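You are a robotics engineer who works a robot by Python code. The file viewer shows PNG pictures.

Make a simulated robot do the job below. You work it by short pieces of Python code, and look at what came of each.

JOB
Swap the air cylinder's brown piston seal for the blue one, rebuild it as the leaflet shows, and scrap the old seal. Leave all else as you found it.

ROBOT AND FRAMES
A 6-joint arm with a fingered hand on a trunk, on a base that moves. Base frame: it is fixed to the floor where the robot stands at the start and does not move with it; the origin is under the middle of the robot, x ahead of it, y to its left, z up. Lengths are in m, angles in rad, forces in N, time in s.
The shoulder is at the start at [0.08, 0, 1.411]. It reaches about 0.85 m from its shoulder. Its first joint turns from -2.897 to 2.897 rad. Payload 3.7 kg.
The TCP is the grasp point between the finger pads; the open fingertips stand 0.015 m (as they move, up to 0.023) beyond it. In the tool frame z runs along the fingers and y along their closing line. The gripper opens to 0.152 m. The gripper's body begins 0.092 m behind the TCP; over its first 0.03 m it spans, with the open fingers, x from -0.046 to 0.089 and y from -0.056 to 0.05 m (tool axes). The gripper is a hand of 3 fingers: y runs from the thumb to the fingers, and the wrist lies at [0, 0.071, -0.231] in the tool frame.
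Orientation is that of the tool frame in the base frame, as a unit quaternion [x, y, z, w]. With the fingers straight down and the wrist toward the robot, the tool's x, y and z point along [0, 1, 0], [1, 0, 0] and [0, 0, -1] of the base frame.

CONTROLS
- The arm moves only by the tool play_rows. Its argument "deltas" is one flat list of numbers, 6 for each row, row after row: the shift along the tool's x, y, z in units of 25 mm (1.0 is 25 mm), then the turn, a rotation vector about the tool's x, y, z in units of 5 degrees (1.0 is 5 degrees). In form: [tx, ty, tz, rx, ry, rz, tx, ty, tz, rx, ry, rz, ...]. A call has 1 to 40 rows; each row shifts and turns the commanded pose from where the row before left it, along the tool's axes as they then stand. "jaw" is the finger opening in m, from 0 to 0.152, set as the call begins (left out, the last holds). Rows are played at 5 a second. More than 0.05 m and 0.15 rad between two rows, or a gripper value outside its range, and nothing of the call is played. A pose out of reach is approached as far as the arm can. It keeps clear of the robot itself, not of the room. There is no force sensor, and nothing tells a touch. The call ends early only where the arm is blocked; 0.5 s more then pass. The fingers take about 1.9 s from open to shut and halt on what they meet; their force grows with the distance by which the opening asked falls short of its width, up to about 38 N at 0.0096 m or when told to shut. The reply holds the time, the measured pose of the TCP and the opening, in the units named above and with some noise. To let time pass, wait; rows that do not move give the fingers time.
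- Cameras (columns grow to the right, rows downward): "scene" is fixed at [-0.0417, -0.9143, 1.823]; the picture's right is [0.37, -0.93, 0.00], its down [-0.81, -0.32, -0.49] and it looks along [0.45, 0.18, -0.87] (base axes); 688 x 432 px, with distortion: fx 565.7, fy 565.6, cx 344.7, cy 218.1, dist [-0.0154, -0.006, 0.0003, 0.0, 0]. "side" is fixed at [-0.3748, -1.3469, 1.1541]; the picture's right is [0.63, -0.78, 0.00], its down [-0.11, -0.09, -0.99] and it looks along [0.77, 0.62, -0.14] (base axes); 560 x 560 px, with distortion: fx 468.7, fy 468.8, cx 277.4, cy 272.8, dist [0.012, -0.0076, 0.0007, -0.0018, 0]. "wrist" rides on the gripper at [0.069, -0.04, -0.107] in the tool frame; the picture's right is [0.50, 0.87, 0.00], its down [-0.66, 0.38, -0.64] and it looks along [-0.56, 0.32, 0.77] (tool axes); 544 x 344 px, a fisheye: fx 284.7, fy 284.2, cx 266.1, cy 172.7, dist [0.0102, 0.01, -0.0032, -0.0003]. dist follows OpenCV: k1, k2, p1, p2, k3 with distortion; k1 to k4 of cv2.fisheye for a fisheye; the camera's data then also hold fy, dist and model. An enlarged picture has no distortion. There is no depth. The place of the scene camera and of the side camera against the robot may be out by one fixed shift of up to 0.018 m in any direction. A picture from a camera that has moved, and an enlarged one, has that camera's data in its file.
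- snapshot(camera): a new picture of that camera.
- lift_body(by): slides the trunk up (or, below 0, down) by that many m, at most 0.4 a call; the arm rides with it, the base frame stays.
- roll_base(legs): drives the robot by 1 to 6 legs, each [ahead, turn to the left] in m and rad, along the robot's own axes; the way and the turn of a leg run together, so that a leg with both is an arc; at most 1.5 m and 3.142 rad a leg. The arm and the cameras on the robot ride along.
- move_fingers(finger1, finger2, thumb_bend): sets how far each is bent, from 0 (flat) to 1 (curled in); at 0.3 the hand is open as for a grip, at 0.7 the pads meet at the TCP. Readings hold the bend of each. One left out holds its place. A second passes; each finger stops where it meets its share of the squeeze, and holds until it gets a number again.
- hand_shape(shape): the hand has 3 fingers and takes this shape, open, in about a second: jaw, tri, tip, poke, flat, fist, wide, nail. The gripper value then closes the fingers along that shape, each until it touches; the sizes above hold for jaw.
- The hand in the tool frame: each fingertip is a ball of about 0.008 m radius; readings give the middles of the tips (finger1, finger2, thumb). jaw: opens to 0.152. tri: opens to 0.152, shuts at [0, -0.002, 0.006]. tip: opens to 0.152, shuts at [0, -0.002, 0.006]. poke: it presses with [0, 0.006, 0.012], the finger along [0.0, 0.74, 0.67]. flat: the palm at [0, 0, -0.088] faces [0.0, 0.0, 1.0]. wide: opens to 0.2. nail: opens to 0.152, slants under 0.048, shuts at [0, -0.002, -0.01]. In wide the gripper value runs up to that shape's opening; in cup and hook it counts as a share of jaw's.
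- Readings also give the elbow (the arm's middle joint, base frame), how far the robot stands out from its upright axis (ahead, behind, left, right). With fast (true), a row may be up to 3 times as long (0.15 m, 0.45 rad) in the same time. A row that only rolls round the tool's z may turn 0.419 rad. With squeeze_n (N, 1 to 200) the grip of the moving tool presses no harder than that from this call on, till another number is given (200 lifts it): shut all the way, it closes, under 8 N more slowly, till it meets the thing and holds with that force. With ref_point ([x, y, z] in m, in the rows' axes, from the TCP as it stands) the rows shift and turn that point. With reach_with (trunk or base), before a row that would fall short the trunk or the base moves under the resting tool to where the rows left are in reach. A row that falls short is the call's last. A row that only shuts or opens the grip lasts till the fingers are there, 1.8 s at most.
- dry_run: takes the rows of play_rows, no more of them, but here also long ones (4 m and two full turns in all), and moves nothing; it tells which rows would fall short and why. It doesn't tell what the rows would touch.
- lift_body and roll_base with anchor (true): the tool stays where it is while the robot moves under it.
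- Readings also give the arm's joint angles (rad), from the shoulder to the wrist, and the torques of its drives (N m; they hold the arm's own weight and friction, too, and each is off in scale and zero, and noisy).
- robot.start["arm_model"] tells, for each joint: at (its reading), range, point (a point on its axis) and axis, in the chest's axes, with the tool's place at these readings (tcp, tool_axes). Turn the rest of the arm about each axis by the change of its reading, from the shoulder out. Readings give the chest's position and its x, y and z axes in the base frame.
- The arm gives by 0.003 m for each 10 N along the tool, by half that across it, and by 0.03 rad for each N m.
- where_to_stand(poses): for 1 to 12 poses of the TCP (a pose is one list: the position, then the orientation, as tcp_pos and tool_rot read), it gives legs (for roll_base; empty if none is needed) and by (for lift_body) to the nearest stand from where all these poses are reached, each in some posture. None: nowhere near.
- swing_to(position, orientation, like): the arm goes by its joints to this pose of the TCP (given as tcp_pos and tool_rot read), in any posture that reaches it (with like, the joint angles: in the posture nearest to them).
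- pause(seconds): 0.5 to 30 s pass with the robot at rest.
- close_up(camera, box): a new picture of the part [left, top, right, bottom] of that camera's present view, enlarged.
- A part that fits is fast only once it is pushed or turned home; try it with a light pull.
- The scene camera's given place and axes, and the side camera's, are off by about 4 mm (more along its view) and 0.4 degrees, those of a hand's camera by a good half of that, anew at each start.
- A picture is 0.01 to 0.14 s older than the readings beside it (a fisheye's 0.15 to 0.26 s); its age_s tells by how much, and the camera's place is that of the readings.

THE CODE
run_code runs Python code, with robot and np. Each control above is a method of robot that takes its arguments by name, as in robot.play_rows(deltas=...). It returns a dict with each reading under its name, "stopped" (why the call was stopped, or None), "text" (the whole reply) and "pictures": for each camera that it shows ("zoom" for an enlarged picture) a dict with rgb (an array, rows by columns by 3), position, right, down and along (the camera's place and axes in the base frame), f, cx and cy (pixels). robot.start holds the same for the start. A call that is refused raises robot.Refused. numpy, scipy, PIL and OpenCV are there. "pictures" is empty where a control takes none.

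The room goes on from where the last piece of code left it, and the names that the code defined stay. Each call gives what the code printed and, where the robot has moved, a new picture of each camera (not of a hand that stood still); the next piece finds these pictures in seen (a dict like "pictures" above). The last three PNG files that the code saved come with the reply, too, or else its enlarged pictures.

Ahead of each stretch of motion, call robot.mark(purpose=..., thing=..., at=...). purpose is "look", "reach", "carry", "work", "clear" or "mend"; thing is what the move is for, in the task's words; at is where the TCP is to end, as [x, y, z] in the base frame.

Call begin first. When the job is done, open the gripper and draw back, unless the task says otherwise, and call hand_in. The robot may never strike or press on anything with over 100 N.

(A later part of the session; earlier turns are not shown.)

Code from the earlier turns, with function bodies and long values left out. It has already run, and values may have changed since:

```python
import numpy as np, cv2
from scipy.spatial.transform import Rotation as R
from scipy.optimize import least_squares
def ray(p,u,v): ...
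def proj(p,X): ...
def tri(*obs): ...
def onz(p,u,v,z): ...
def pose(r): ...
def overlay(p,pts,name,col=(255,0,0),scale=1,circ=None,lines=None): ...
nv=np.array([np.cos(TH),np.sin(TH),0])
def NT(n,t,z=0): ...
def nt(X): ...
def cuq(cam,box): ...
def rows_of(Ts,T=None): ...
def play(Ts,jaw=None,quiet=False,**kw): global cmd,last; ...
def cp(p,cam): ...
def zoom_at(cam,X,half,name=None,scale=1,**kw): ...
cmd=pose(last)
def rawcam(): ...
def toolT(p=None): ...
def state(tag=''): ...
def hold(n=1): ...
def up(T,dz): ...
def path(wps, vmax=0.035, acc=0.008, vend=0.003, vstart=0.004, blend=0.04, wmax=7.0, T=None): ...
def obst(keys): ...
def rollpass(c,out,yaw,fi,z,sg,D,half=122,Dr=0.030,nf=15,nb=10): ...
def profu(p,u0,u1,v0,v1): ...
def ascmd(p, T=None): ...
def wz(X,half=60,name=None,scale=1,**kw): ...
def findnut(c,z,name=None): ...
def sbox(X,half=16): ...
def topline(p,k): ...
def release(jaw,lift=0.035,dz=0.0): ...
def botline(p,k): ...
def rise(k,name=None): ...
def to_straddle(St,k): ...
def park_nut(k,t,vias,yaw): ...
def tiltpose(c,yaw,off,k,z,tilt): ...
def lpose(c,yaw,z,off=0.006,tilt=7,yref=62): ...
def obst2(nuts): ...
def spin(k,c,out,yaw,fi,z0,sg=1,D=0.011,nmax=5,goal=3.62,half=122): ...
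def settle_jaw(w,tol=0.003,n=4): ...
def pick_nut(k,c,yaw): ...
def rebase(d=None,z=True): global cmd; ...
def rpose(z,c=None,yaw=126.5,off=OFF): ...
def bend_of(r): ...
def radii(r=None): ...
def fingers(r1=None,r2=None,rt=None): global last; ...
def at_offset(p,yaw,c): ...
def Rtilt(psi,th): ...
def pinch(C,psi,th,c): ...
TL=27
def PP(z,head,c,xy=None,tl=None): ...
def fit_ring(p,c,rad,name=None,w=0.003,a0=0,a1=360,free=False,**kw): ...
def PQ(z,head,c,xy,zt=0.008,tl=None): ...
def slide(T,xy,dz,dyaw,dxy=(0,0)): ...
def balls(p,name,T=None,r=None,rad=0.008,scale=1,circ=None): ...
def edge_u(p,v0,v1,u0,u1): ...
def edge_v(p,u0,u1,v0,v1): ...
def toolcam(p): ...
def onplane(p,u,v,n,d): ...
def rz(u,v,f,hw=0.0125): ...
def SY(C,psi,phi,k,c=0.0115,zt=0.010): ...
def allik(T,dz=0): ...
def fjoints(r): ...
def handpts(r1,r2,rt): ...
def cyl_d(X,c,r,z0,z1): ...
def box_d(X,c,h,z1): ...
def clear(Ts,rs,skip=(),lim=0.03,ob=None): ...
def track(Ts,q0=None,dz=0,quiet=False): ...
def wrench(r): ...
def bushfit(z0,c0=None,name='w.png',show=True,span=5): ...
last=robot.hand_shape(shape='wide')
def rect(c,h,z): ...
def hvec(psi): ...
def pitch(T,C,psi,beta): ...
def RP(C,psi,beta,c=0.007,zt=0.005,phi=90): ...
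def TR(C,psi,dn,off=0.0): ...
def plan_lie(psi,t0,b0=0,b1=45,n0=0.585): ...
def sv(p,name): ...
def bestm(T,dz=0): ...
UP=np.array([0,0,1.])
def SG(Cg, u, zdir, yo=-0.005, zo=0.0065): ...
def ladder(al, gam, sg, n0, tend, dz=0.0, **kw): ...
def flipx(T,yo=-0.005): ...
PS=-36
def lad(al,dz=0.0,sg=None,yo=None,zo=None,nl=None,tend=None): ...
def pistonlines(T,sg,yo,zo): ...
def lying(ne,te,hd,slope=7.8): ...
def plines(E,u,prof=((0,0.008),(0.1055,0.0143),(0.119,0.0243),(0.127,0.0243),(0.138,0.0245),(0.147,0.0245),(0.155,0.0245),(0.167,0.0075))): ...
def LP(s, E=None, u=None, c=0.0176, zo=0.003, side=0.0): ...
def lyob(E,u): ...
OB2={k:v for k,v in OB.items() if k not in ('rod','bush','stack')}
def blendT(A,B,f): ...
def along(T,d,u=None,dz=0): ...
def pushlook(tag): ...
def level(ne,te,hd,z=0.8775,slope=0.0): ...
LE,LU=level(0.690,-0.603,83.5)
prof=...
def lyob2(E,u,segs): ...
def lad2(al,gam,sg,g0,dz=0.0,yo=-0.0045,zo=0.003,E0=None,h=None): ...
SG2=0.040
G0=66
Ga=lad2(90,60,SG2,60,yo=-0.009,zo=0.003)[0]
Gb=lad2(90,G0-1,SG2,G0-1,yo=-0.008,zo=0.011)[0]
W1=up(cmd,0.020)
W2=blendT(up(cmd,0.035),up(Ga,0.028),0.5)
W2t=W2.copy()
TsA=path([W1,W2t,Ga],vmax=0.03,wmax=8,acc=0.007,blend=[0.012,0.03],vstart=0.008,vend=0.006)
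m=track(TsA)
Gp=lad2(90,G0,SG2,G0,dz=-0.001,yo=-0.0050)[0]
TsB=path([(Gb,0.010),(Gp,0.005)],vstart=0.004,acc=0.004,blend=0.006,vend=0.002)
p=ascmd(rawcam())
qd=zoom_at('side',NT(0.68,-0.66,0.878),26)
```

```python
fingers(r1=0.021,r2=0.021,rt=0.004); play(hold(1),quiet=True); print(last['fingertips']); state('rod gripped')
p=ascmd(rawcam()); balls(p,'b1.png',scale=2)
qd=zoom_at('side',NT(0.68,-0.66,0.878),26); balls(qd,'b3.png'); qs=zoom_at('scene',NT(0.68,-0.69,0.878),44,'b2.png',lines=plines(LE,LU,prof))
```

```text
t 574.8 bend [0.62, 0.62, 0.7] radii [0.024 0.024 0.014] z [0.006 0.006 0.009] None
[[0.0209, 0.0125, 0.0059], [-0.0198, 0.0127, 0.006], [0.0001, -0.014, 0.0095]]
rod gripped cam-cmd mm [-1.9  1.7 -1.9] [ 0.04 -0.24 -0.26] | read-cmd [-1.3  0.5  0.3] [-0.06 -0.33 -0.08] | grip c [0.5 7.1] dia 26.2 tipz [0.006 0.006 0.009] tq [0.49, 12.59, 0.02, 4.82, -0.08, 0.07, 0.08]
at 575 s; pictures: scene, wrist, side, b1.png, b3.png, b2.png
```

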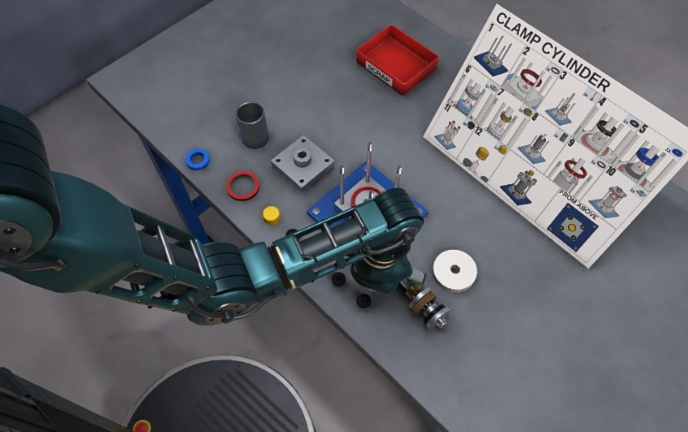

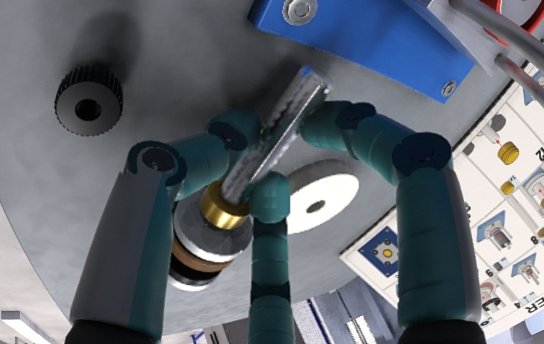

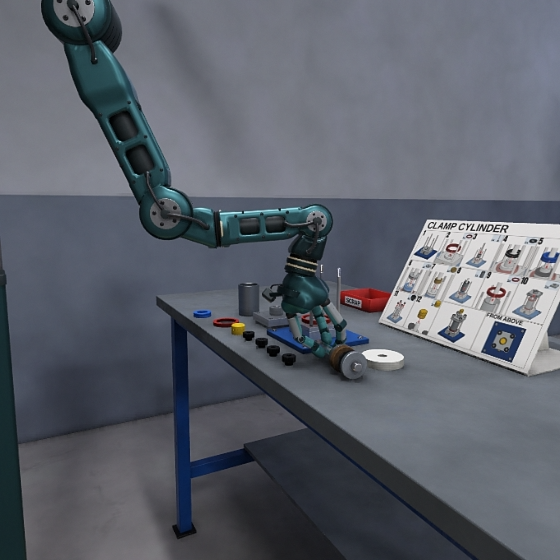

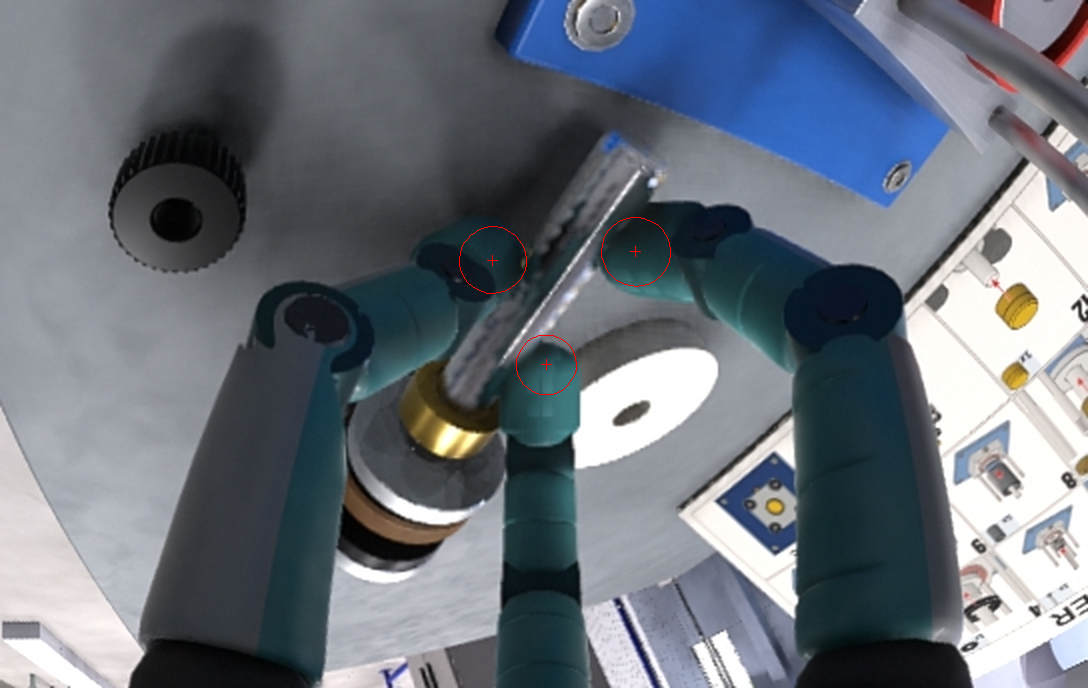

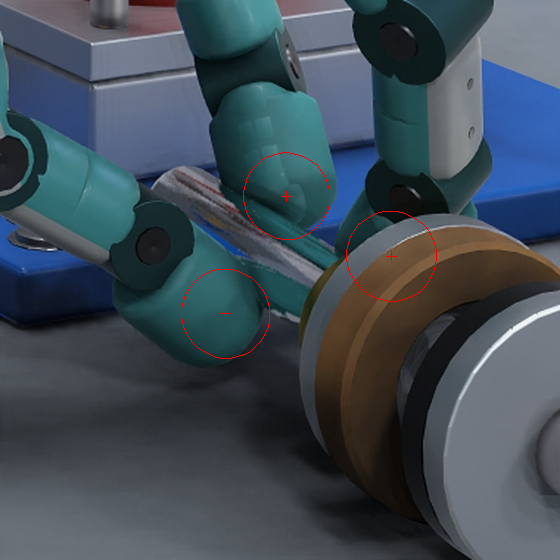

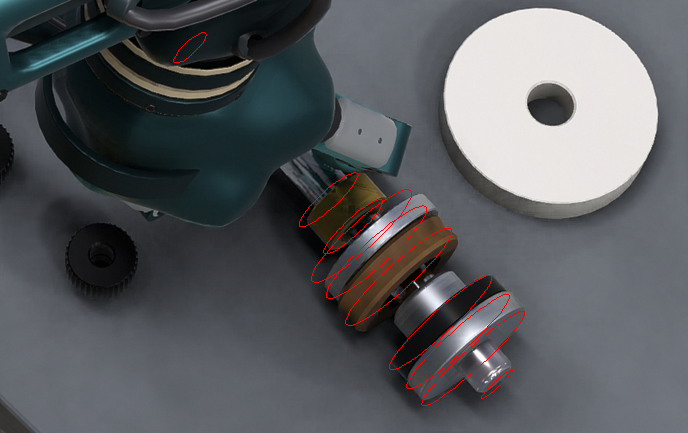

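```python
qq=zoom_at('scene',np.array([0.4217,-0.9597,0.8686]),28,'b2.png',circ=[([0.4217,-0.9597,0.8686],0.04),([0.4217,-0.9597,0.8686],0.009)])
YO2,ZO2=-0.0015,0.004
m_=np.cross(LU,UP); Cg=(cmd@np.array([0,YO2,ZO2,1]))[:3]; E0=Cg+SG2*LU; print(np.round(nt(E0),4))
SCH2=np.array([[0,-6],[30,7],[45,20],[60,35],[70,45],[80,55],[90,G0]])
def lad3(al,dz=0): return lad2(al,np.interp(al,SCH2[:,0],SCH2[:,1]),SG2,G0,dz,yo=YO2,zo=ZO2,E0=E0)
print(np.round((lad3(90)[0][:3,3]-cmd[:3,3])*1000,1))
AS=np.array([0.4217,-0.9597])
def atstand(zstub,xy=None,psi=PS): return SG([*(AS if xy is None else xy),zstub+0.167-SG2],UP,hvec(psi),yo=YO2,zo=ZO2)
wp=[(lad3(a,d)[0],v) for a,d,v in ((85,-0.0012,0.012),(80,-0.001,0.012),(70,-0.0008,0.012),(60,-0.0005,0.010),(52,0,0.010),(45,0,0.010),(36,0.001,0.014))]
Mid=blendT(lad3(20,0.030)[0],atstand(0.885),0.25)
TsE=path(wp+[(Mid,0.022),(atstand(0.884),0.022)],vmax=0.016,wmax=5,acc=0.003,vend=0.002,blend=0.03)
print(len(TsE)); track(TsE)
clear(TsE,(0.024,0.024,0.014),skip=('piston','prod'),lim=0.03,ob=OB2)
for T in TsE[14:]:
    st=nt((T@np.array([SG2-0.167,YO2,ZO2,1]))[:3]); print(np.round(st,3),'tilt %.0f'%np.degrees(np.arccos(T[2,0])),'dist to stand %.3f'%np.hypot(st[0]-0.7694,st[1]+0.712))
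```

```text
[ 0.694 -0.603  0.877]
[0.  0.  0.5]
35
rows 35 min margin 0.10 @0 max jump 0.09 min |q6| 1.27 end q [ 0.853  0.158  0.     1.106  1.668 -1.275 -0.321]
table 10.5@0(ft.2)  nutR 18.7@0(ft.1)  plate 22.2@0(f1.2)
[ 0.659 -0.779  0.867] tilt 57 dist to stand 0.130
[ 0.658 -0.78   0.866] tilt 55 dist to stand 0.131
[ 0.657 -0.78   0.865] tilt 53 dist to stand 0.132
[ 0.656 -0.78   0.864] tilt 50 dist to stand 0.133
[ 0.655 -0.781  0.863] tilt 48 dist to stand 0.134
[ 0.654 -0.781  0.862] tilt 46 dist to stand 0.134
[ 0.653 -0.781  0.861] tilt 44 dist to stand 0.135
[ 0.652 -0.781  0.86 ] tilt 41 dist to stand 0.137
[ 0.651 -0.781  0.86 ] tilt 38 dist to stand 0.137
[ 0.653 -0.78   0.861] tilt 34 dist to stand 0.135
[ 0.657 -0.777  0.865] tilt 30 dist to stand 0.130
[ 0.663 -0.773  0.871] tilt 24 dist to stand 0.122
[ 0.672 -0.767  0.877] tilt 19 dist to stand 0.111
[ 0.687 -0.758  0.882] tilt 14 dist to stand 0.095
[ 0.705 -0.748  0.883] tilt 10 dist to stand 0.074
[ 0.723 -0.738  0.883] tilt 7 dist to stand 0.053
[ 0.738 -0.729  0.883] tilt 5 dist to stand 0.036
[ 0.75  -0.723  0.883] tilt 3 dist to stand 0.022
[ 0.759 -0.717  0.884] tilt 2 dist to stand 0.011
[ 0.766 -0.714  0.884] tilt 1 dist to stand 0.004
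[ 0.769 -0.712  0.884] tilt nan dist to stand 0.000
at 575 s; pictures: b2.png
```

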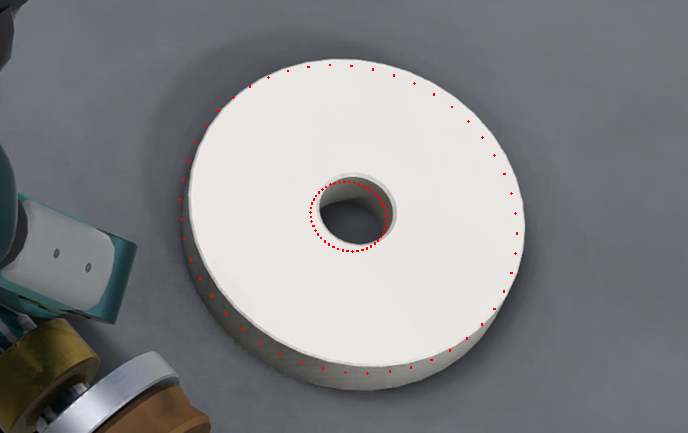

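```python
c,r_,e,n_=fit_ring(qq,[0.4235,-0.9607,0.8686],0.04); print(c,r_,e,n_); AS=c[:2].copy()
wp=[(lad3(a,d)[0],v) for a,d,v in ((85,-0.0012,0.012),(80,-0.001,0.012),(70,-0.0008,0.012),(60,-0.0005,0.010),(52,0,0.010),(45,0,0.010),(38,0.0005,0.010))]
TsE=path(wp,vmax=0.016,wmax=5,acc=0.003,vend=0.003,blend=0.03); print(len(TsE))
robot.mark(purpose='carry',thing='piston, back upright into the white stand',at=list(atstand(0.857)[:3,3]))
play(TsE); print(last['fingertips']); state('half up')
L=pistonlines(cmd,SG2,YO2,ZO2)
p=ascmd(rawcam()); overlay(p,None,'b1.png',scale=2,lines=L)
X=(cmd@np.array([-0.045,YO2,ZO2,1]))[:3]
q=zoom_at('scene',X,55,'b2.png',lines=L); q=zoom_at('side',X,55,'b3.png',lines=L)
```

```text
[ 0.424 -0.961  0.869] 0.03997916813368239 4.779485709727194e-05 72
24
t 580.3 tcp [ 0.322 -0.908  0.959] yaw -102.85 err mm [ 1.5  0.3 -2.1] deg [ 0.19 -0.13 -0.26] w 0.0179 bend [0.63, 0.63, 0.7] chest z 1.4558 stop None
[[0.0206, 0.0109, 0.006], [-0.0195, 0.0117, 0.0054], [0.0001, -0.014, 0.0095]]
half up cam-cmd mm [ 0.4  1.4 -1.8] [ 0.09 -0.19 -0.06] | read-cmd [ 1.5  0.3 -2.1] [ 0.19 -0.13 -0.26] | grip c [0.5 6.6] dia 25.2 tipz [0.006 0.005 0.009] tq [1.14, 9.78, -0.02, 5.16, 1.42, -0.15, -0.56]
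at 580 s; pictures: scene, wrist, side, b1.png, b2.png, b3.png
```

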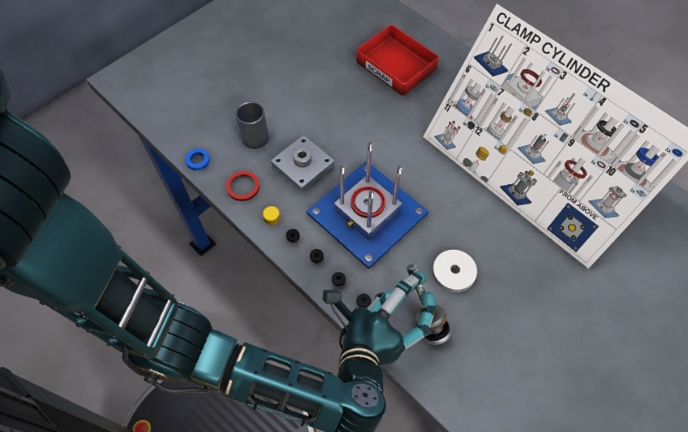

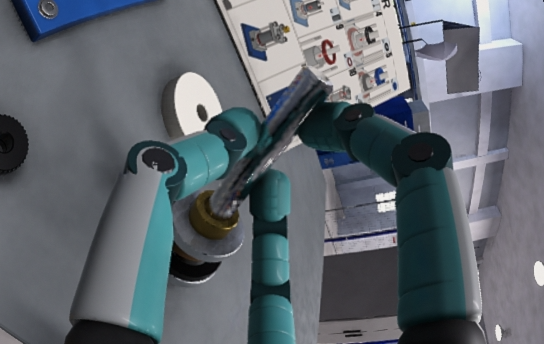

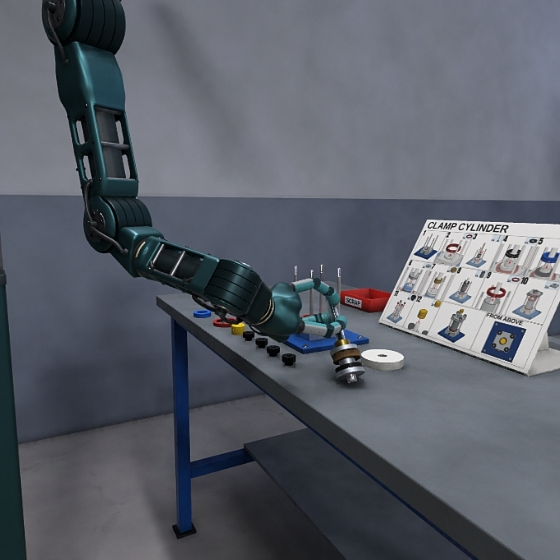

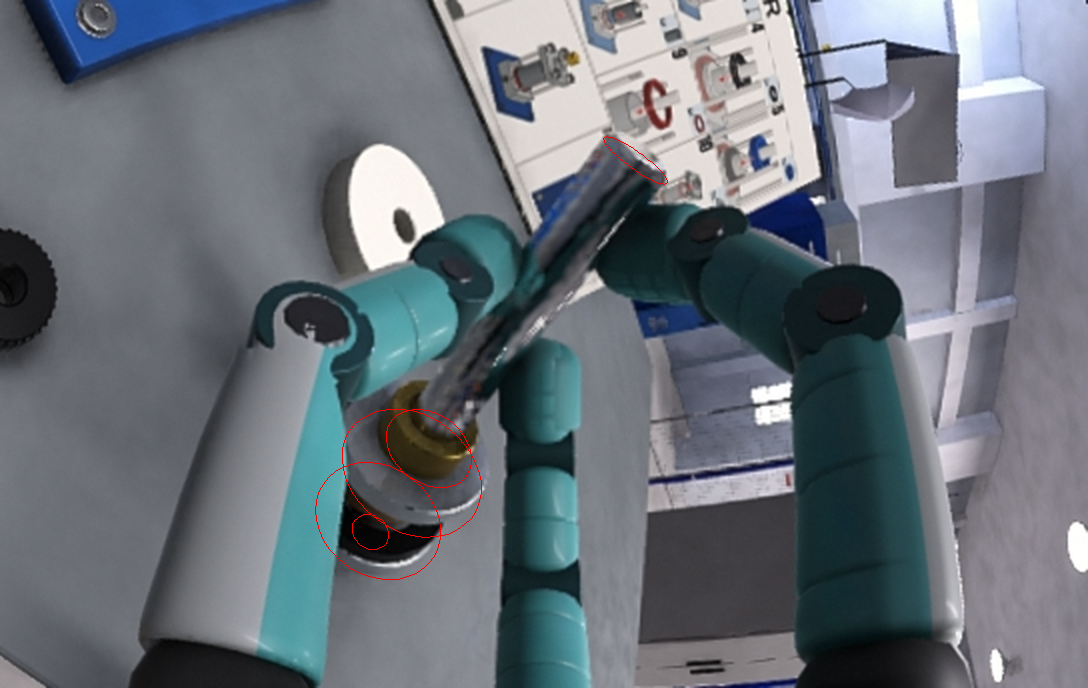

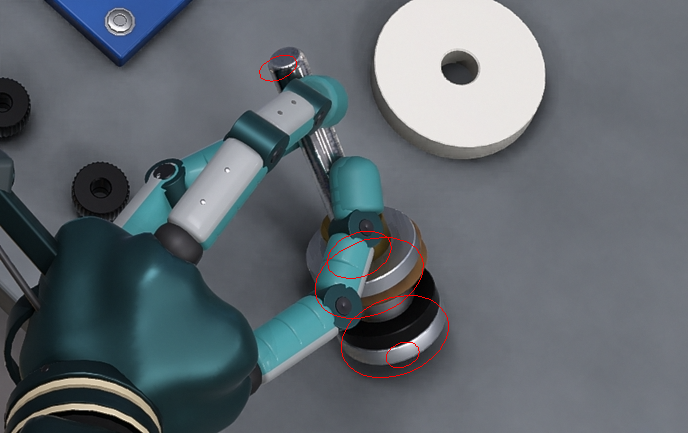

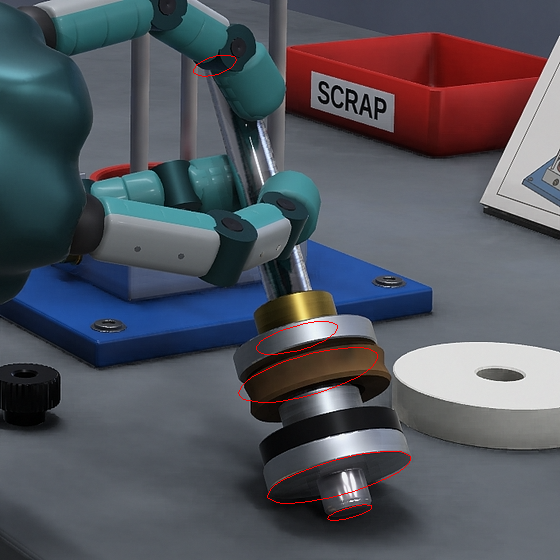

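```python
Xt=(cmd@np.array([0.02,YO2,ZO2,1]))[:3]
qa=zoom_at('scene',Xt,22); balls(qa,'b2.png',T=pose(last)@np.eye(4))
qb=zoom_at('side',Xt,24); balls(qb,'b3.png')
balls(qa,'b2.png')
pw=ascmd(cuq('wrist',[200,50,380,230])); balls(pw,'b1.png')
```

```text
at 580 s; pictures: b3.png, b2.png, b1.png
```

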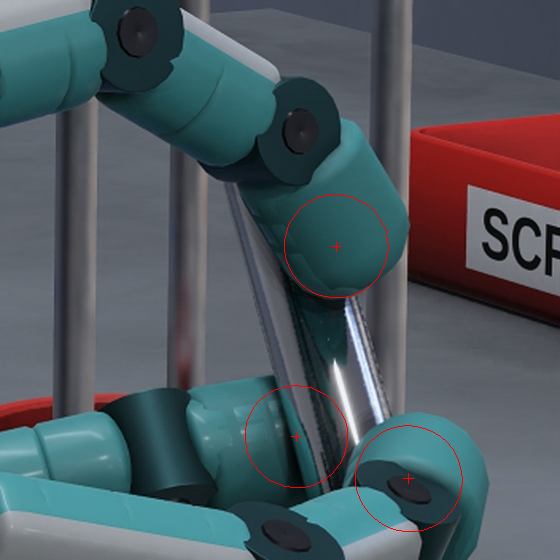

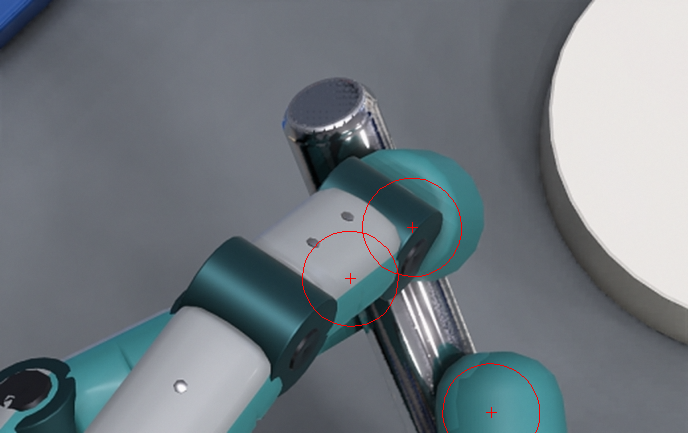

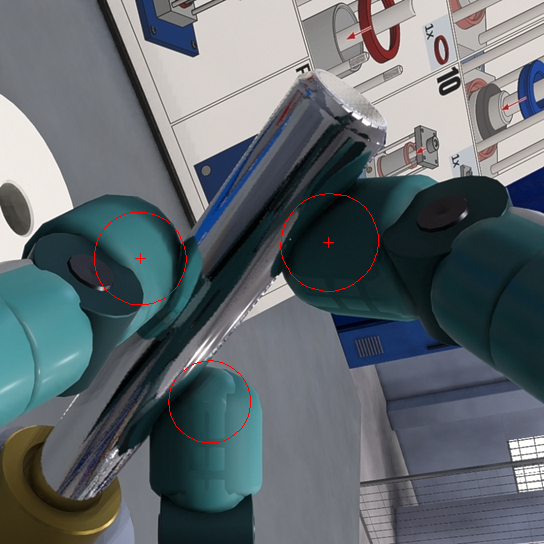

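```python
pw2=cp(cuq('wrist',[200,50,380,230]),'wrist'); Tr=toolT()
X,res=tri((qa,327,103),(pw2,345,101)); print(np.round((np.linalg.inv(Tr)@np.r_[X,1])[:3]*1000,1),res)
X,res=tri((qa,327,103),(pw,345,101)); print(np.round((np.linalg.inv(cmd)@np.r_[X,1])[:3]*1000,1),res)
# distance from the wrist camera by the rod's width at its end
o,d1=ray(pw,302,72); o,d2=ray(pw,388,131); ang=np.arccos(d1@d2/np.linalg.norm(d1)/np.linalg.norm(d2)); D=0.008/np.sin(ang/2); dm=(d1/np.linalg.norm(d1)+d2/np.linalg.norm(d2)); dm/=np.linalg.norm(dm)
print(np.round((np.linalg.inv(cmd)@np.r_[o+D*dm,1])[:3]*1000,1))
```

```text
[40.5 -0.1 10.3] [0.0005, 0.0005]
[41.  -0.6  9.2] [0.0008, 0.0008]
[39.6  0.8 11.6]
at 580 s; pictures: 1128_zoom.png
```

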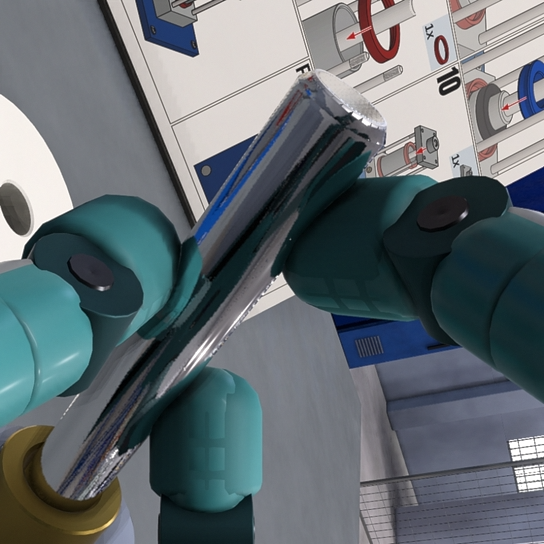

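```python
ZO2=0.007; YO2=-0.001
def lad3(al,dz=0): return lad2(al,np.interp(al,SCH2[:,0],SCH2[:,1]),SG2,G0,dz,yo=-0.0015,zo=0.004,E0=E0)
Mid=blendT(lad3(16,0.030)[0],atstand(0.885),0.25)
TsE=path([(lad3(30,0.002)[0],0.012),(Mid,0.022),(atstand(0.882),0.022)],vmax=0.016,wmax=5,acc=0.003,vend=0.002,blend=0.03)
print(len(TsE)); track(TsE)
for T in TsE:
    st=nt((T@np.array([SG2-0.167,YO2,0.004,1]))[:3]); print(np.round(st,3),'%.3f'%np.hypot(st[0]-0.772,st[1]+0.712),end=' | ')
play(TsE); print(last['fingertips']); state('over stand')
L=pistonlines(cmd,SG2,YO2,ZO2)
p=ascmd(rawcam()); overlay(p,None,'b1.png',scale=2,lines=L,circ=[([*AS,0.8686],0.04,(0,255,0))])
X=np.array([*AS,0.955])
q=zoom_at('scene',X,50,'b2.png',lines=L); q=zoom_at('side',X,52,'b3.png',lines=L,circ=[([*AS,0.8686],0.009,(0,255,0))])
```

```text
15
rows 15 min margin 0.34 @0 max jump 0.08 min |q6| 1.27 end q [ 0.849  0.156  0.     1.099  1.672 -1.272 -0.332]
[ 0.65  -0.782  0.859] 0.140 | [ 0.649 -0.782  0.859] 0.141 | [ 0.649 -0.782  0.859] 0.142 | [ 0.65  -0.781  0.861] 0.140 | [ 0.654 -0.778  0.864] 0.135 | [ 0.662 -0.773  0.871] 0.126 | [ 0.672 -0.767  0.877] 0.114 | [ 0.688 -0.757  0.882] 0.096 | [ 0.706 -0.747  0.883] 0.074 | [ 0.724 -0.737  0.882] 0.054 | [ 0.738 -0.729  0.882] 0.037 | [ 0.75  -0.722  0.882] 0.024 | [ 0.759 -0.717  0.882] 0.013 | [ 0.766 -0.713  0.882] 0.006 | [ 0.769 -0.711  0.882] 0.003 | t 583.9 tcp [ 0.417 -0.957  1.007] yaw -126.08 err mm [-0.7  0.3 -1.7] deg [-0.38 -0.13 -0.08] w 0.0175 bend [0.63, 0.63, 0.7] chest z 1.4558 stop None
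[[0.0186, 0.011, 0.0055], [-0.0195, 0.0117, 0.0054], [0.0001, -0.014, 0.0095]]
over stand cam-cmd mm [-0.6  1.3 -1.1] [-0.37 -0.22  0.01] | read-cmd [-0.7  0.3 -1.7] [-0.38 -0.13 -0.08] | grip c [-0.6  5.8] dia 23.7 tipz [0.005 0.005 0.009] tq [1.07, 12.27, 0.42, 5.94, 1.24, -1.02, -0.61]
at 584 s; pictures: scene, wrist, side, b1.png, b2.png, b3.png
```

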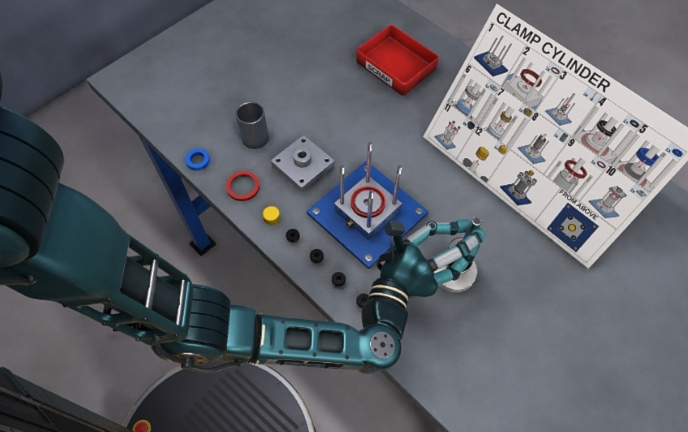

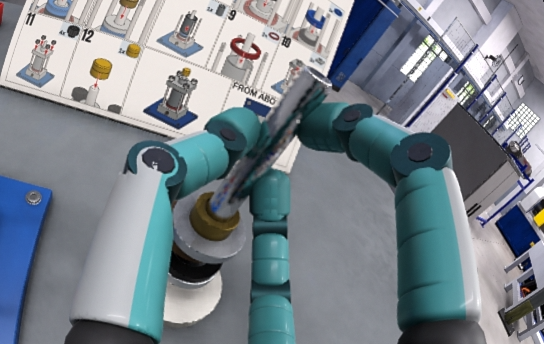

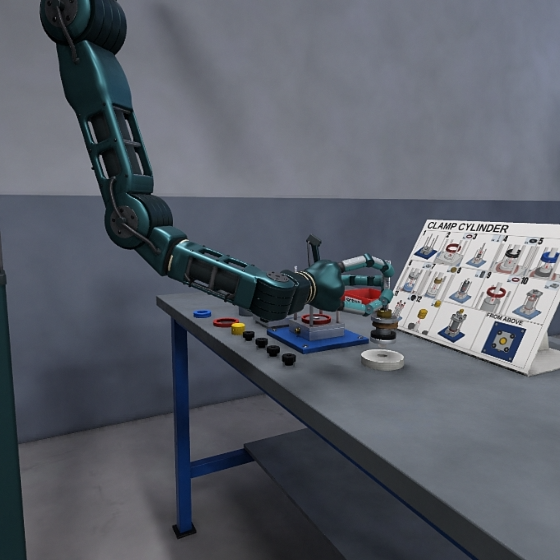

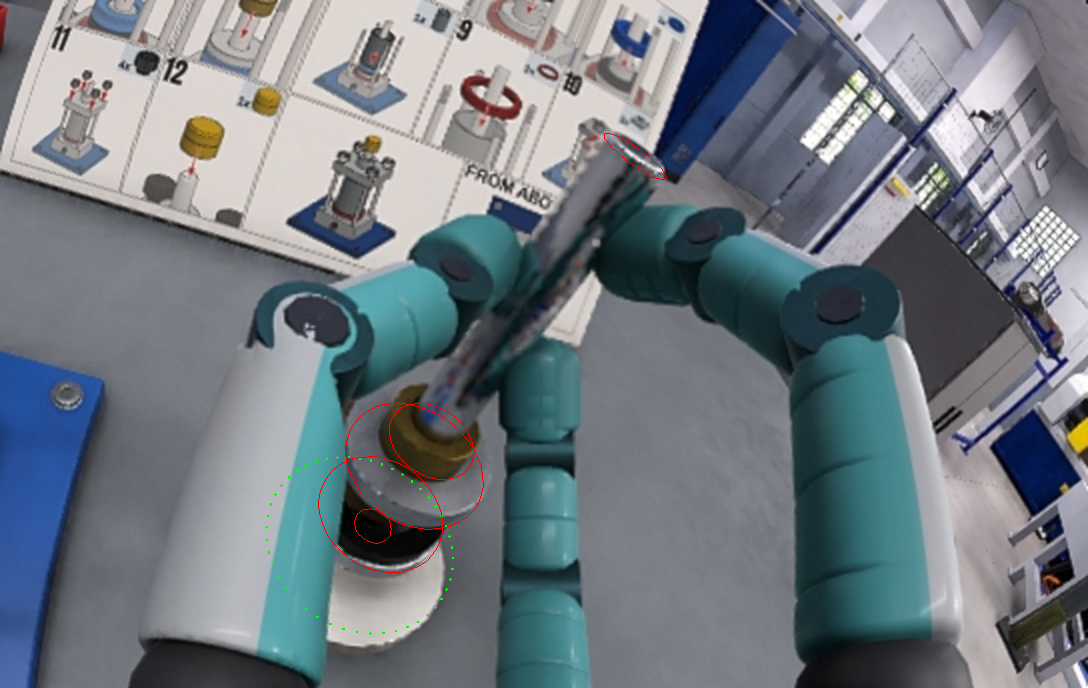

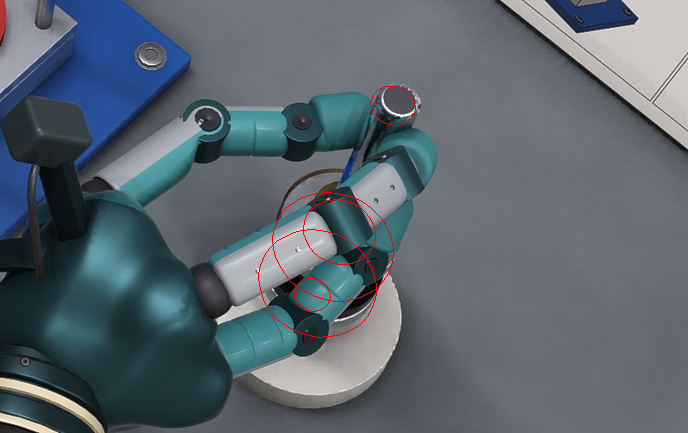

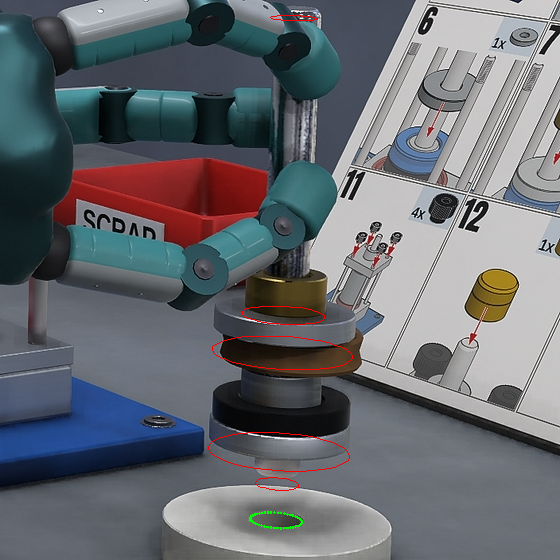

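```python
ZF=0.896
cir=[([*AS,ZF],0.0245,(255,0,0)),([*AS,ZF+0.008],0.0245,(255,255,0)),([*AS,0.8686],0.04,(0,255,0)),([*AS,0.8686],0.0085,(0,255,0))]
qd=zoom_at('side',np.array([*AS,0.888]),20,'b3.png',circ=cir)
qs=zoom_at('scene',np.array([*AS,0.880]),24,'b2.png',circ=cir)
pw=cp(cuq('wrist',[130,230,244,344]),'wrist'); overlay(pw,None,'b1.png',circ=cir)
```

```text
at 584 s; pictures: b3.png, b2.png, b1.png
```

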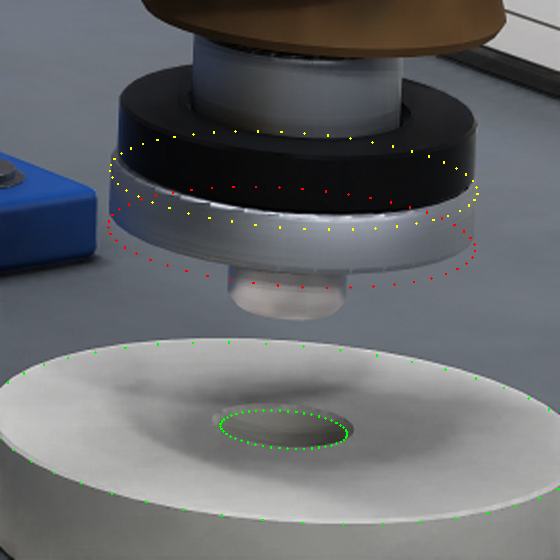

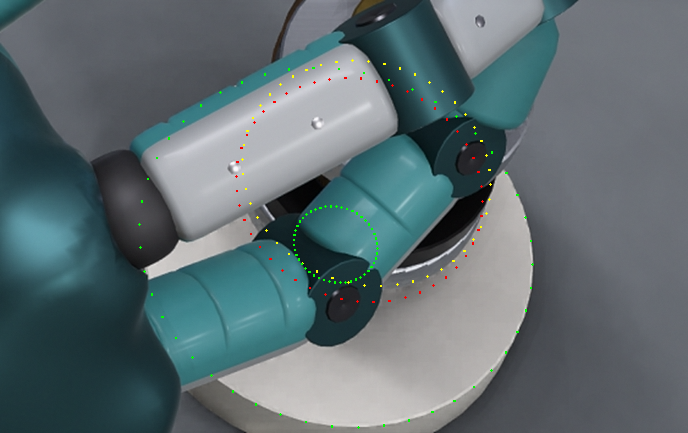

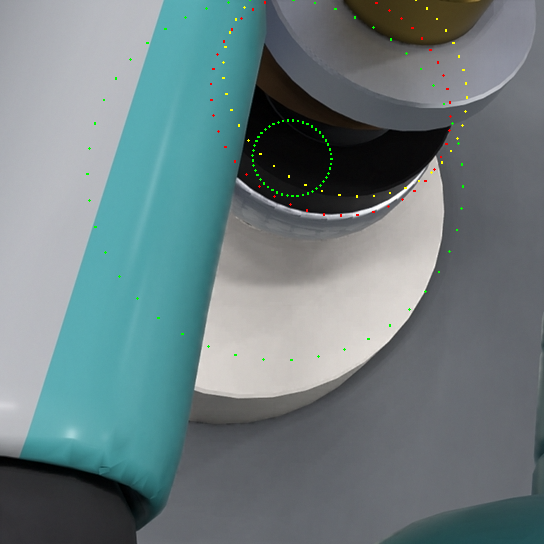

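```python
def fit3(obs,c0,rad):
    # obs: (picture, pixels, dz) on circles of one axis; finds x,y,z
    def f(x):
        out=[]
        for p,uv,dz in obs:
            a=np.linspace(0,2*np.pi,1440); Q=proj(p,np.array([x[0],x[1],x[2]+dz])+rad*np.stack([np.cos(a),np.sin(a),0*a],1))
            for u in uv: 
                d=np.linalg.norm(Q-u,axis=1); i=int(np.argmin(d)); t=Q[(i+1)%1440]-Q[i-1]; t/=np.linalg.norm(t); out.append((u-Q[i])@np.array([t[1],-t[0]]))
        return np.array(out)
    s=least_squares(f,c0,x_scale=0.001,diff_step=None,loss='soft_l1',jac='3-point'); return s.x,np.round(s.fun,1)
qs2=cp(cuq('scene',[452,262,482,281]),'scene'); overlay(qs2,None,'b2.png',circ=[([*AS,0.8975],0.0245,(255,0,0)),([*AS,0.9055],0.0245,(255,255,0))])
cs,_,e1,n1=fit_ring(pw,[AS[0]-0.008,AS[1]+0.004,0.8686],0.04,w=0.004,a0=150,a1=270)
cf,_,e2,n2=fit_ring(pw,[AS[0]-0.005,AS[1]+0.003,0.9055],0.0240,w=0.002,a0=110,a1=230)
print(cs,e1,n1,cf,e2,n2,np.round((cf-cs)[:2]*1000,1))
overlay(pw,None,'b1.png',circ=[(cs,0.04,(0,255,0)),(cf,0.024,(255,0,0)),(cf-[0,0,0.008],0.0243,(255,255,0))],scale=2)
```

```text
[ 0.42  -0.956  0.869] 0.00036023759272547223 39 [ 0.376 -0.953  0.905] 0.0038569389730176706 72 [-44.2   3.2]
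at 584 s; pictures: b2.png, b1.png
```

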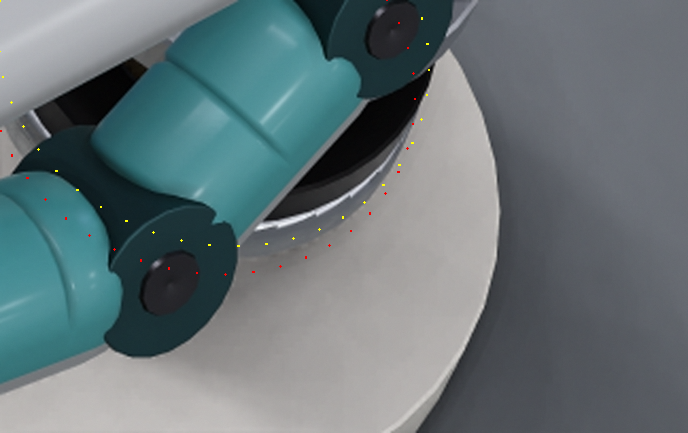

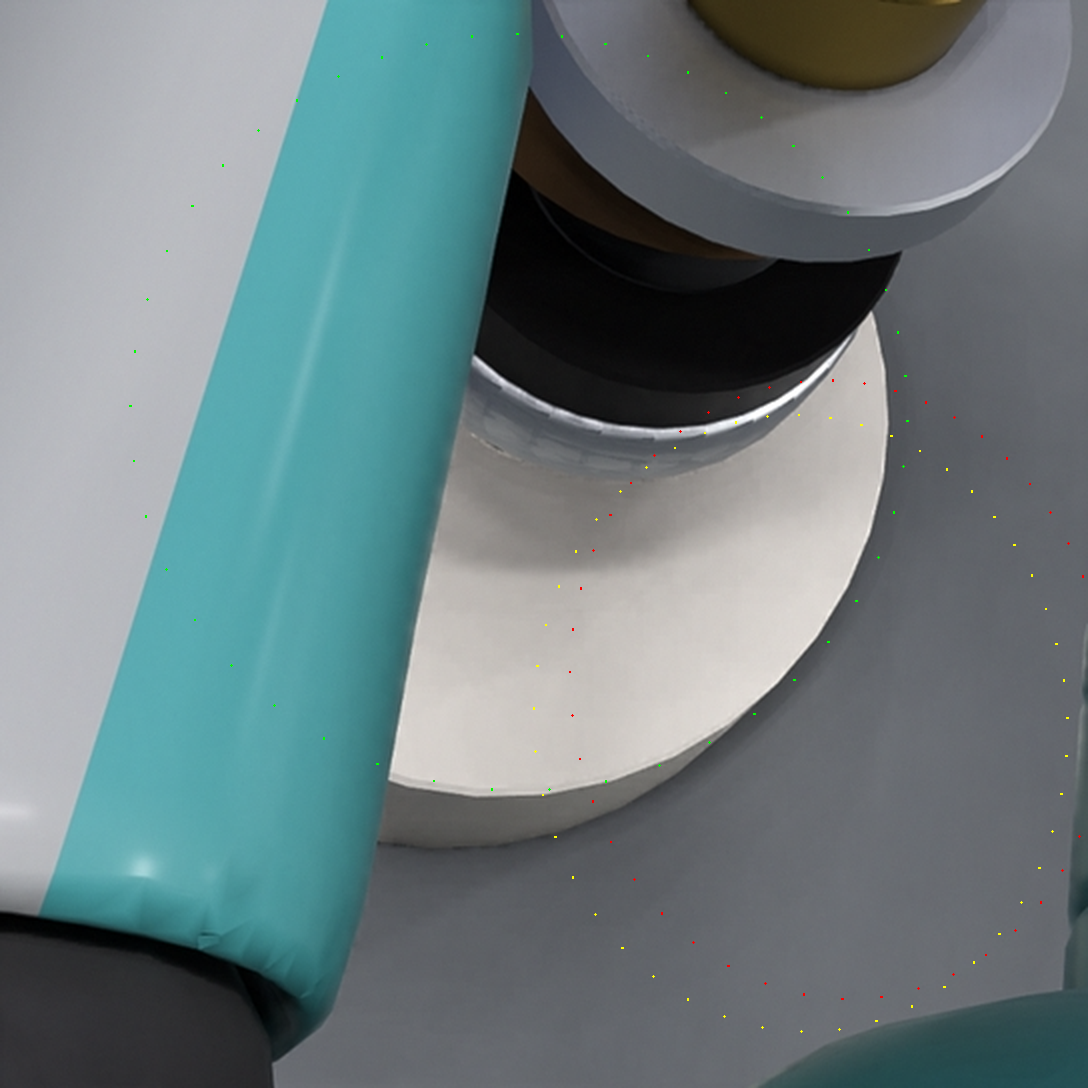

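```python
A=lambda *p:np.array(p,float)
x,res=fit3([(qs2,A((250,232),(290,223),(320,211),(350,193),(380,168),(405,135)),0.0075),(qd,A((130,240),(200,264),(300,273),(400,270),(450,257),(110,205),(474,235)),0.0)],np.array([*AS,0.8975]),0.0243)
print('flange',x,np.round((x[:2]-AS)*1000,1),res)
st=(A((392,778),(500,795),(600,785),(700,745),(780,685),(850,585),(880,490),(887,410),(872,318))+0.5)/2-0.5
fl=(A((475,365),(550,415),(660,438),(760,420),(820,375),(856,330))+0.5)/2-0.5
xs,rs=fit3([(pw,st,0.0)],np.array([0.418,-0.956,0.866]),0.04); print('stand in wrist',xs,rs)
def fit2(p,uv,z,rad,c0):
    X=np.array([onz(p,u,v,z)[:2] for u,v in uv]); s=least_squares(lambda x:np.linalg.norm(X-x,axis=1)-rad,c0); return s.x,np.round(s.fun*1000,2)
for dzc in (0,-0.003,-0.006):
    a,ra=fit2(pw,st,0.8686+dzc,0.04,AS); b,rb=fit2(pw,fl,x[2]+0.0075+dzc,0.0244,AS); print(dzc,np.round((b-a)*1000,1),ra,rb)
```

```text
flange [ 0.426 -0.96   0.897] [1.6 1. ] [-0.9  0.5  1.   1.1 -0.7 -2.8 -2.4 -3.   0.6  0.1  0.6 -1.2 -2.2]
stand in wrist [ 0.421 -0.958  0.861] [-0.   0.3 -0.1 -0.1 -0.5  0.1  0.8  0.1 -0.4]
0 [ 1.7 -0.3] [-0.56 -0.27  0.07  0.26  0.42  0.23 -0.11 -0.2  -0.46] [-0.26  0.03  0.11  0.33 -0.15 -0.23]
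-0.003 [ 2.2 -0.2] [-0.35 -0.19  0.06  0.17  0.31  0.13 -0.14 -0.13 -0.24] [-0.17  0.02  0.04  0.28 -0.14 -0.15]
-0.006 [ 2.6 -0.2] [-0.13 -0.11  0.04  0.08  0.19  0.03 -0.17 -0.05 -0.02] [-0.08  0.01 -0.03  0.23 -0.14 -0.06]
at 584 s; pictures: none, as the robot has not moved
```

```python
def sh(T,d): U=T.copy(); U[:3,3]+=np.array(d,float); return U
H0=cmd.copy()
play(path([(sh(H0,[-0.0019,-0.0006,-0.011]),0.008),(sh(H0,[-0.0019,-0.0006,-0.0205]),0.004)],vstart=0.003,vend=0.002,acc=0.004,blend=0.004)); state('stub starting'); print(last['fingertips'])
cir=[([*AS,0.8765],0.0245,(255,0,0)),([*AS,0.8686],0.04,(0,255,0))]
qd=zoom_at('side',np.array([*AS,0.885]),22,'b3.png',circ=cir)
qs=zoom_at('scene',np.array([*AS,0.880]),24,'b2.png',circ=cir)
```

```text
t 585.3 tcp [ 0.415 -0.958  0.987] yaw -126.00 err mm [-0.6  0.4 -2. ] deg [0.1  0.05 0.  ] w 0.0174 bend [0.63, 0.63, 0.7] chest z 1.4559 stop None
stub starting cam-cmd mm [-0.4  0.9 -1.6] [ 0.03 -0.03  0.02] | read-cmd [-0.6  0.4 -2. ] [0.1  0.05 0.  ] | grip c [-0.6  5.8] dia 23.7 tipz [0.005 0.005 0.009] tq [0.66, 12.68, -0.06, 5.87, 1.14, -1.09, -0.53]
[[0.0186, 0.011, 0.0055], [-0.0195, 0.0117, 0.0054], [0.0001, -0.014, 0.0095]]
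at 585 s; pictures: scene, wrist, side, b3.png, b2.png
```

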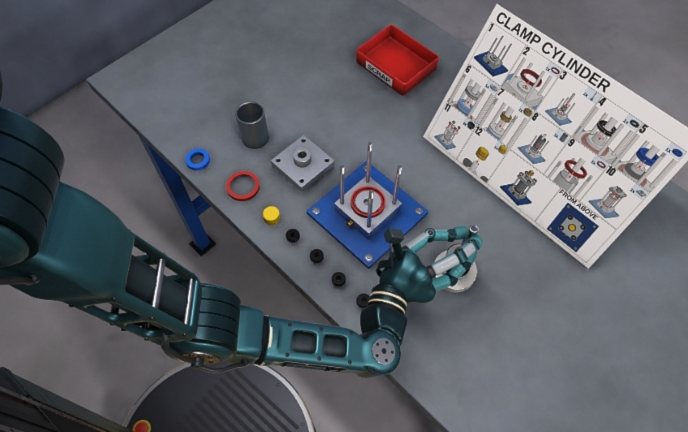

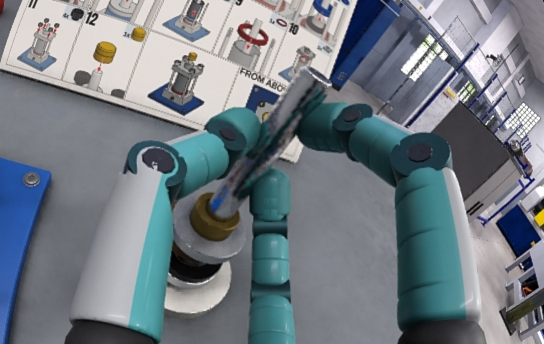

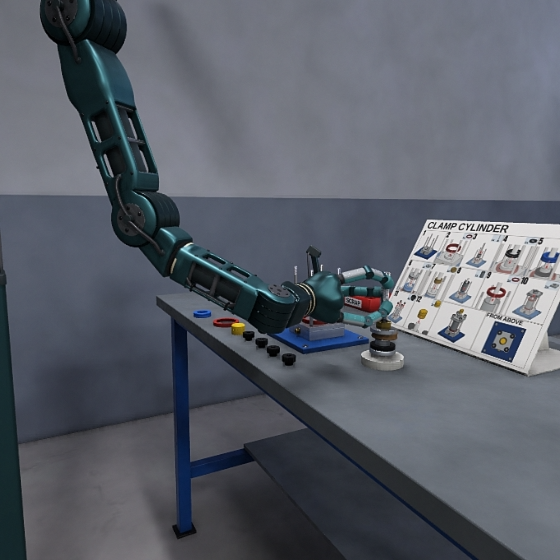

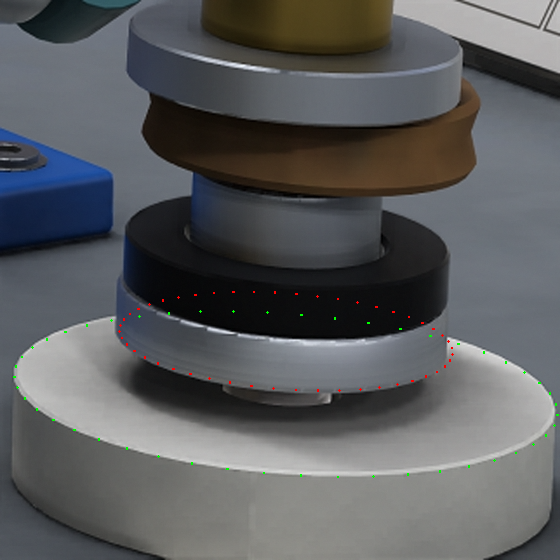

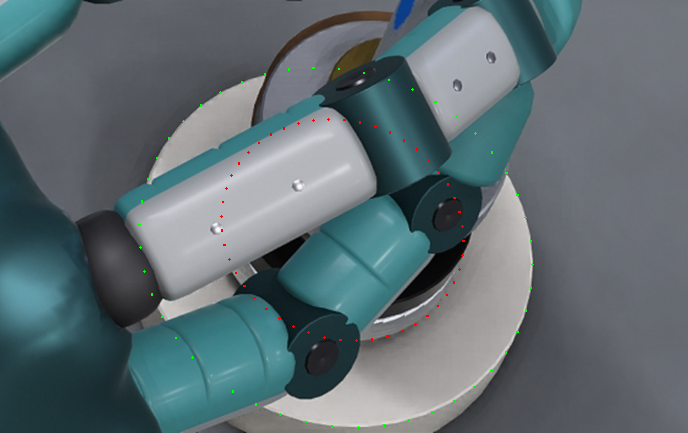

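```python
play(path([(sh(cmd,[0.0003,0,-0.0098]),0.004)],vstart=0.003,vend=0.002,acc=0.004)); state('in stand'); print(last['fingertips'])
qd=zoom_at('side',np.array([*AS,0.895]),24,'b3.png',circ=[([*AS,0.8686],0.0245,(255,0,0)),([*AS,0.8686],0.04,(0,255,0))])
print(TL)
hs=list(range(-30,121,15)); print(hs)
for nm,xy,zs in (('stand',AS,(0.892,0.925,0.97,1.01,1.045)),('p1',NT(0.59,-0.70)[:2],(0.86,0.92)),('p2',NT(0.59,-0.76)[:2],(0.86,0.92)),('p3',NT(0.59,-0.83)[:2],(0.86,0.92)),('blue',NT(0.591,-0.176)[:2],(0.86,0.92,1.05))):
    for z in zs: print('%-6s %.3f'%(nm,z),' '.join('%5.2f'%m if m>-5 else '   - ' for m in [bestm(PQ(z,h,0.014,xy))[0] for h in hs]))
```

```text
t 586.4 tcp [ 0.416 -0.956  0.98 ] yaw -126.00 err mm [0.1 2.2 1. ] deg [-0.26 -0.    0.  ] w 0.0175 bend [0.63, 0.63, 0.7] chest z 1.4551 stop None
in stand cam-cmd mm [-0.7  2.   1.6] [-0.26 -0.15 -0.03] | read-cmd [0.1 2.2 1. ] [-0.26 -0.    0.  ] | grip c [-0.6  5.8] dia 23.7 tipz [0.005 0.005 0.009] tq [0.98, 9.69, -0.14, 3.42, 0.49, -0.21, 0.23]
[[0.0186, 0.011, 0.0055], [-0.0195, 0.0117, 0.0054], [0.0001, -0.014, 0.0095]]
27
[-30, -15, 0, 15, 30, 45, 60, 75, 90, 105, 120]
stand  0.892  0.28  0.28  0.32  0.39  0.49  0.48    -     -     -     -     - 
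stand  0.925  0.14  0.14  0.17  0.24  0.33  0.45  0.57    -     -     -     - 
stand  0.970 -0.03 -0.03  0.01  0.07  0.15  0.26  0.38  0.52  0.45    -     - 
stand  1.010 -0.17 -0.16 -0.13 -0.07  0.02  0.12  0.23  0.35  0.48  0.54    - 
stand  1.045 -0.28 -0.28 -0.24 -0.18 -0.09  0.01  0.12  0.23  0.35  0.46  0.44
p1     0.860  0.14  0.15  0.19  0.25  0.32  0.39  0.47  0.54  0.60  0.51  0.27
p1     0.920 -0.09 -0.07 -0.03  0.03  0.10  0.17  0.24  0.31  0.37  0.42  0.25
p2     0.860  0.17  0.20  0.25  0.31  0.39  0.47  0.56  0.64  0.65  0.41  0.17
p2     0.920 -0.06 -0.03  0.02  0.09  0.17  0.25  0.33  0.40  0.46  0.38  0.15
p3     0.860  0.24  0.28  0.35  0.43  0.53  0.63  0.74  0.60  0.40    -     - 
p3     0.920  0.01  0.05  0.12  0.20  0.28  0.38  0.47  0.55  0.53  0.30  0.06
blue   0.860  0.52  0.43  0.34  0.28  0.23  0.22  0.23  0.26  0.32  0.40  0.49
blue   0.920  0.28  0.19  0.11  0.05  0.01 -0.01 -0.00  0.03  0.09  0.17  0.25
blue   1.050 -0.15 -0.24 -0.32 -0.40 -0.45 -0.47 -0.46 -0.42 -0.35 -0.27 -0.18
at 586 s; pictures: scene, wrist, side, b3.png
```

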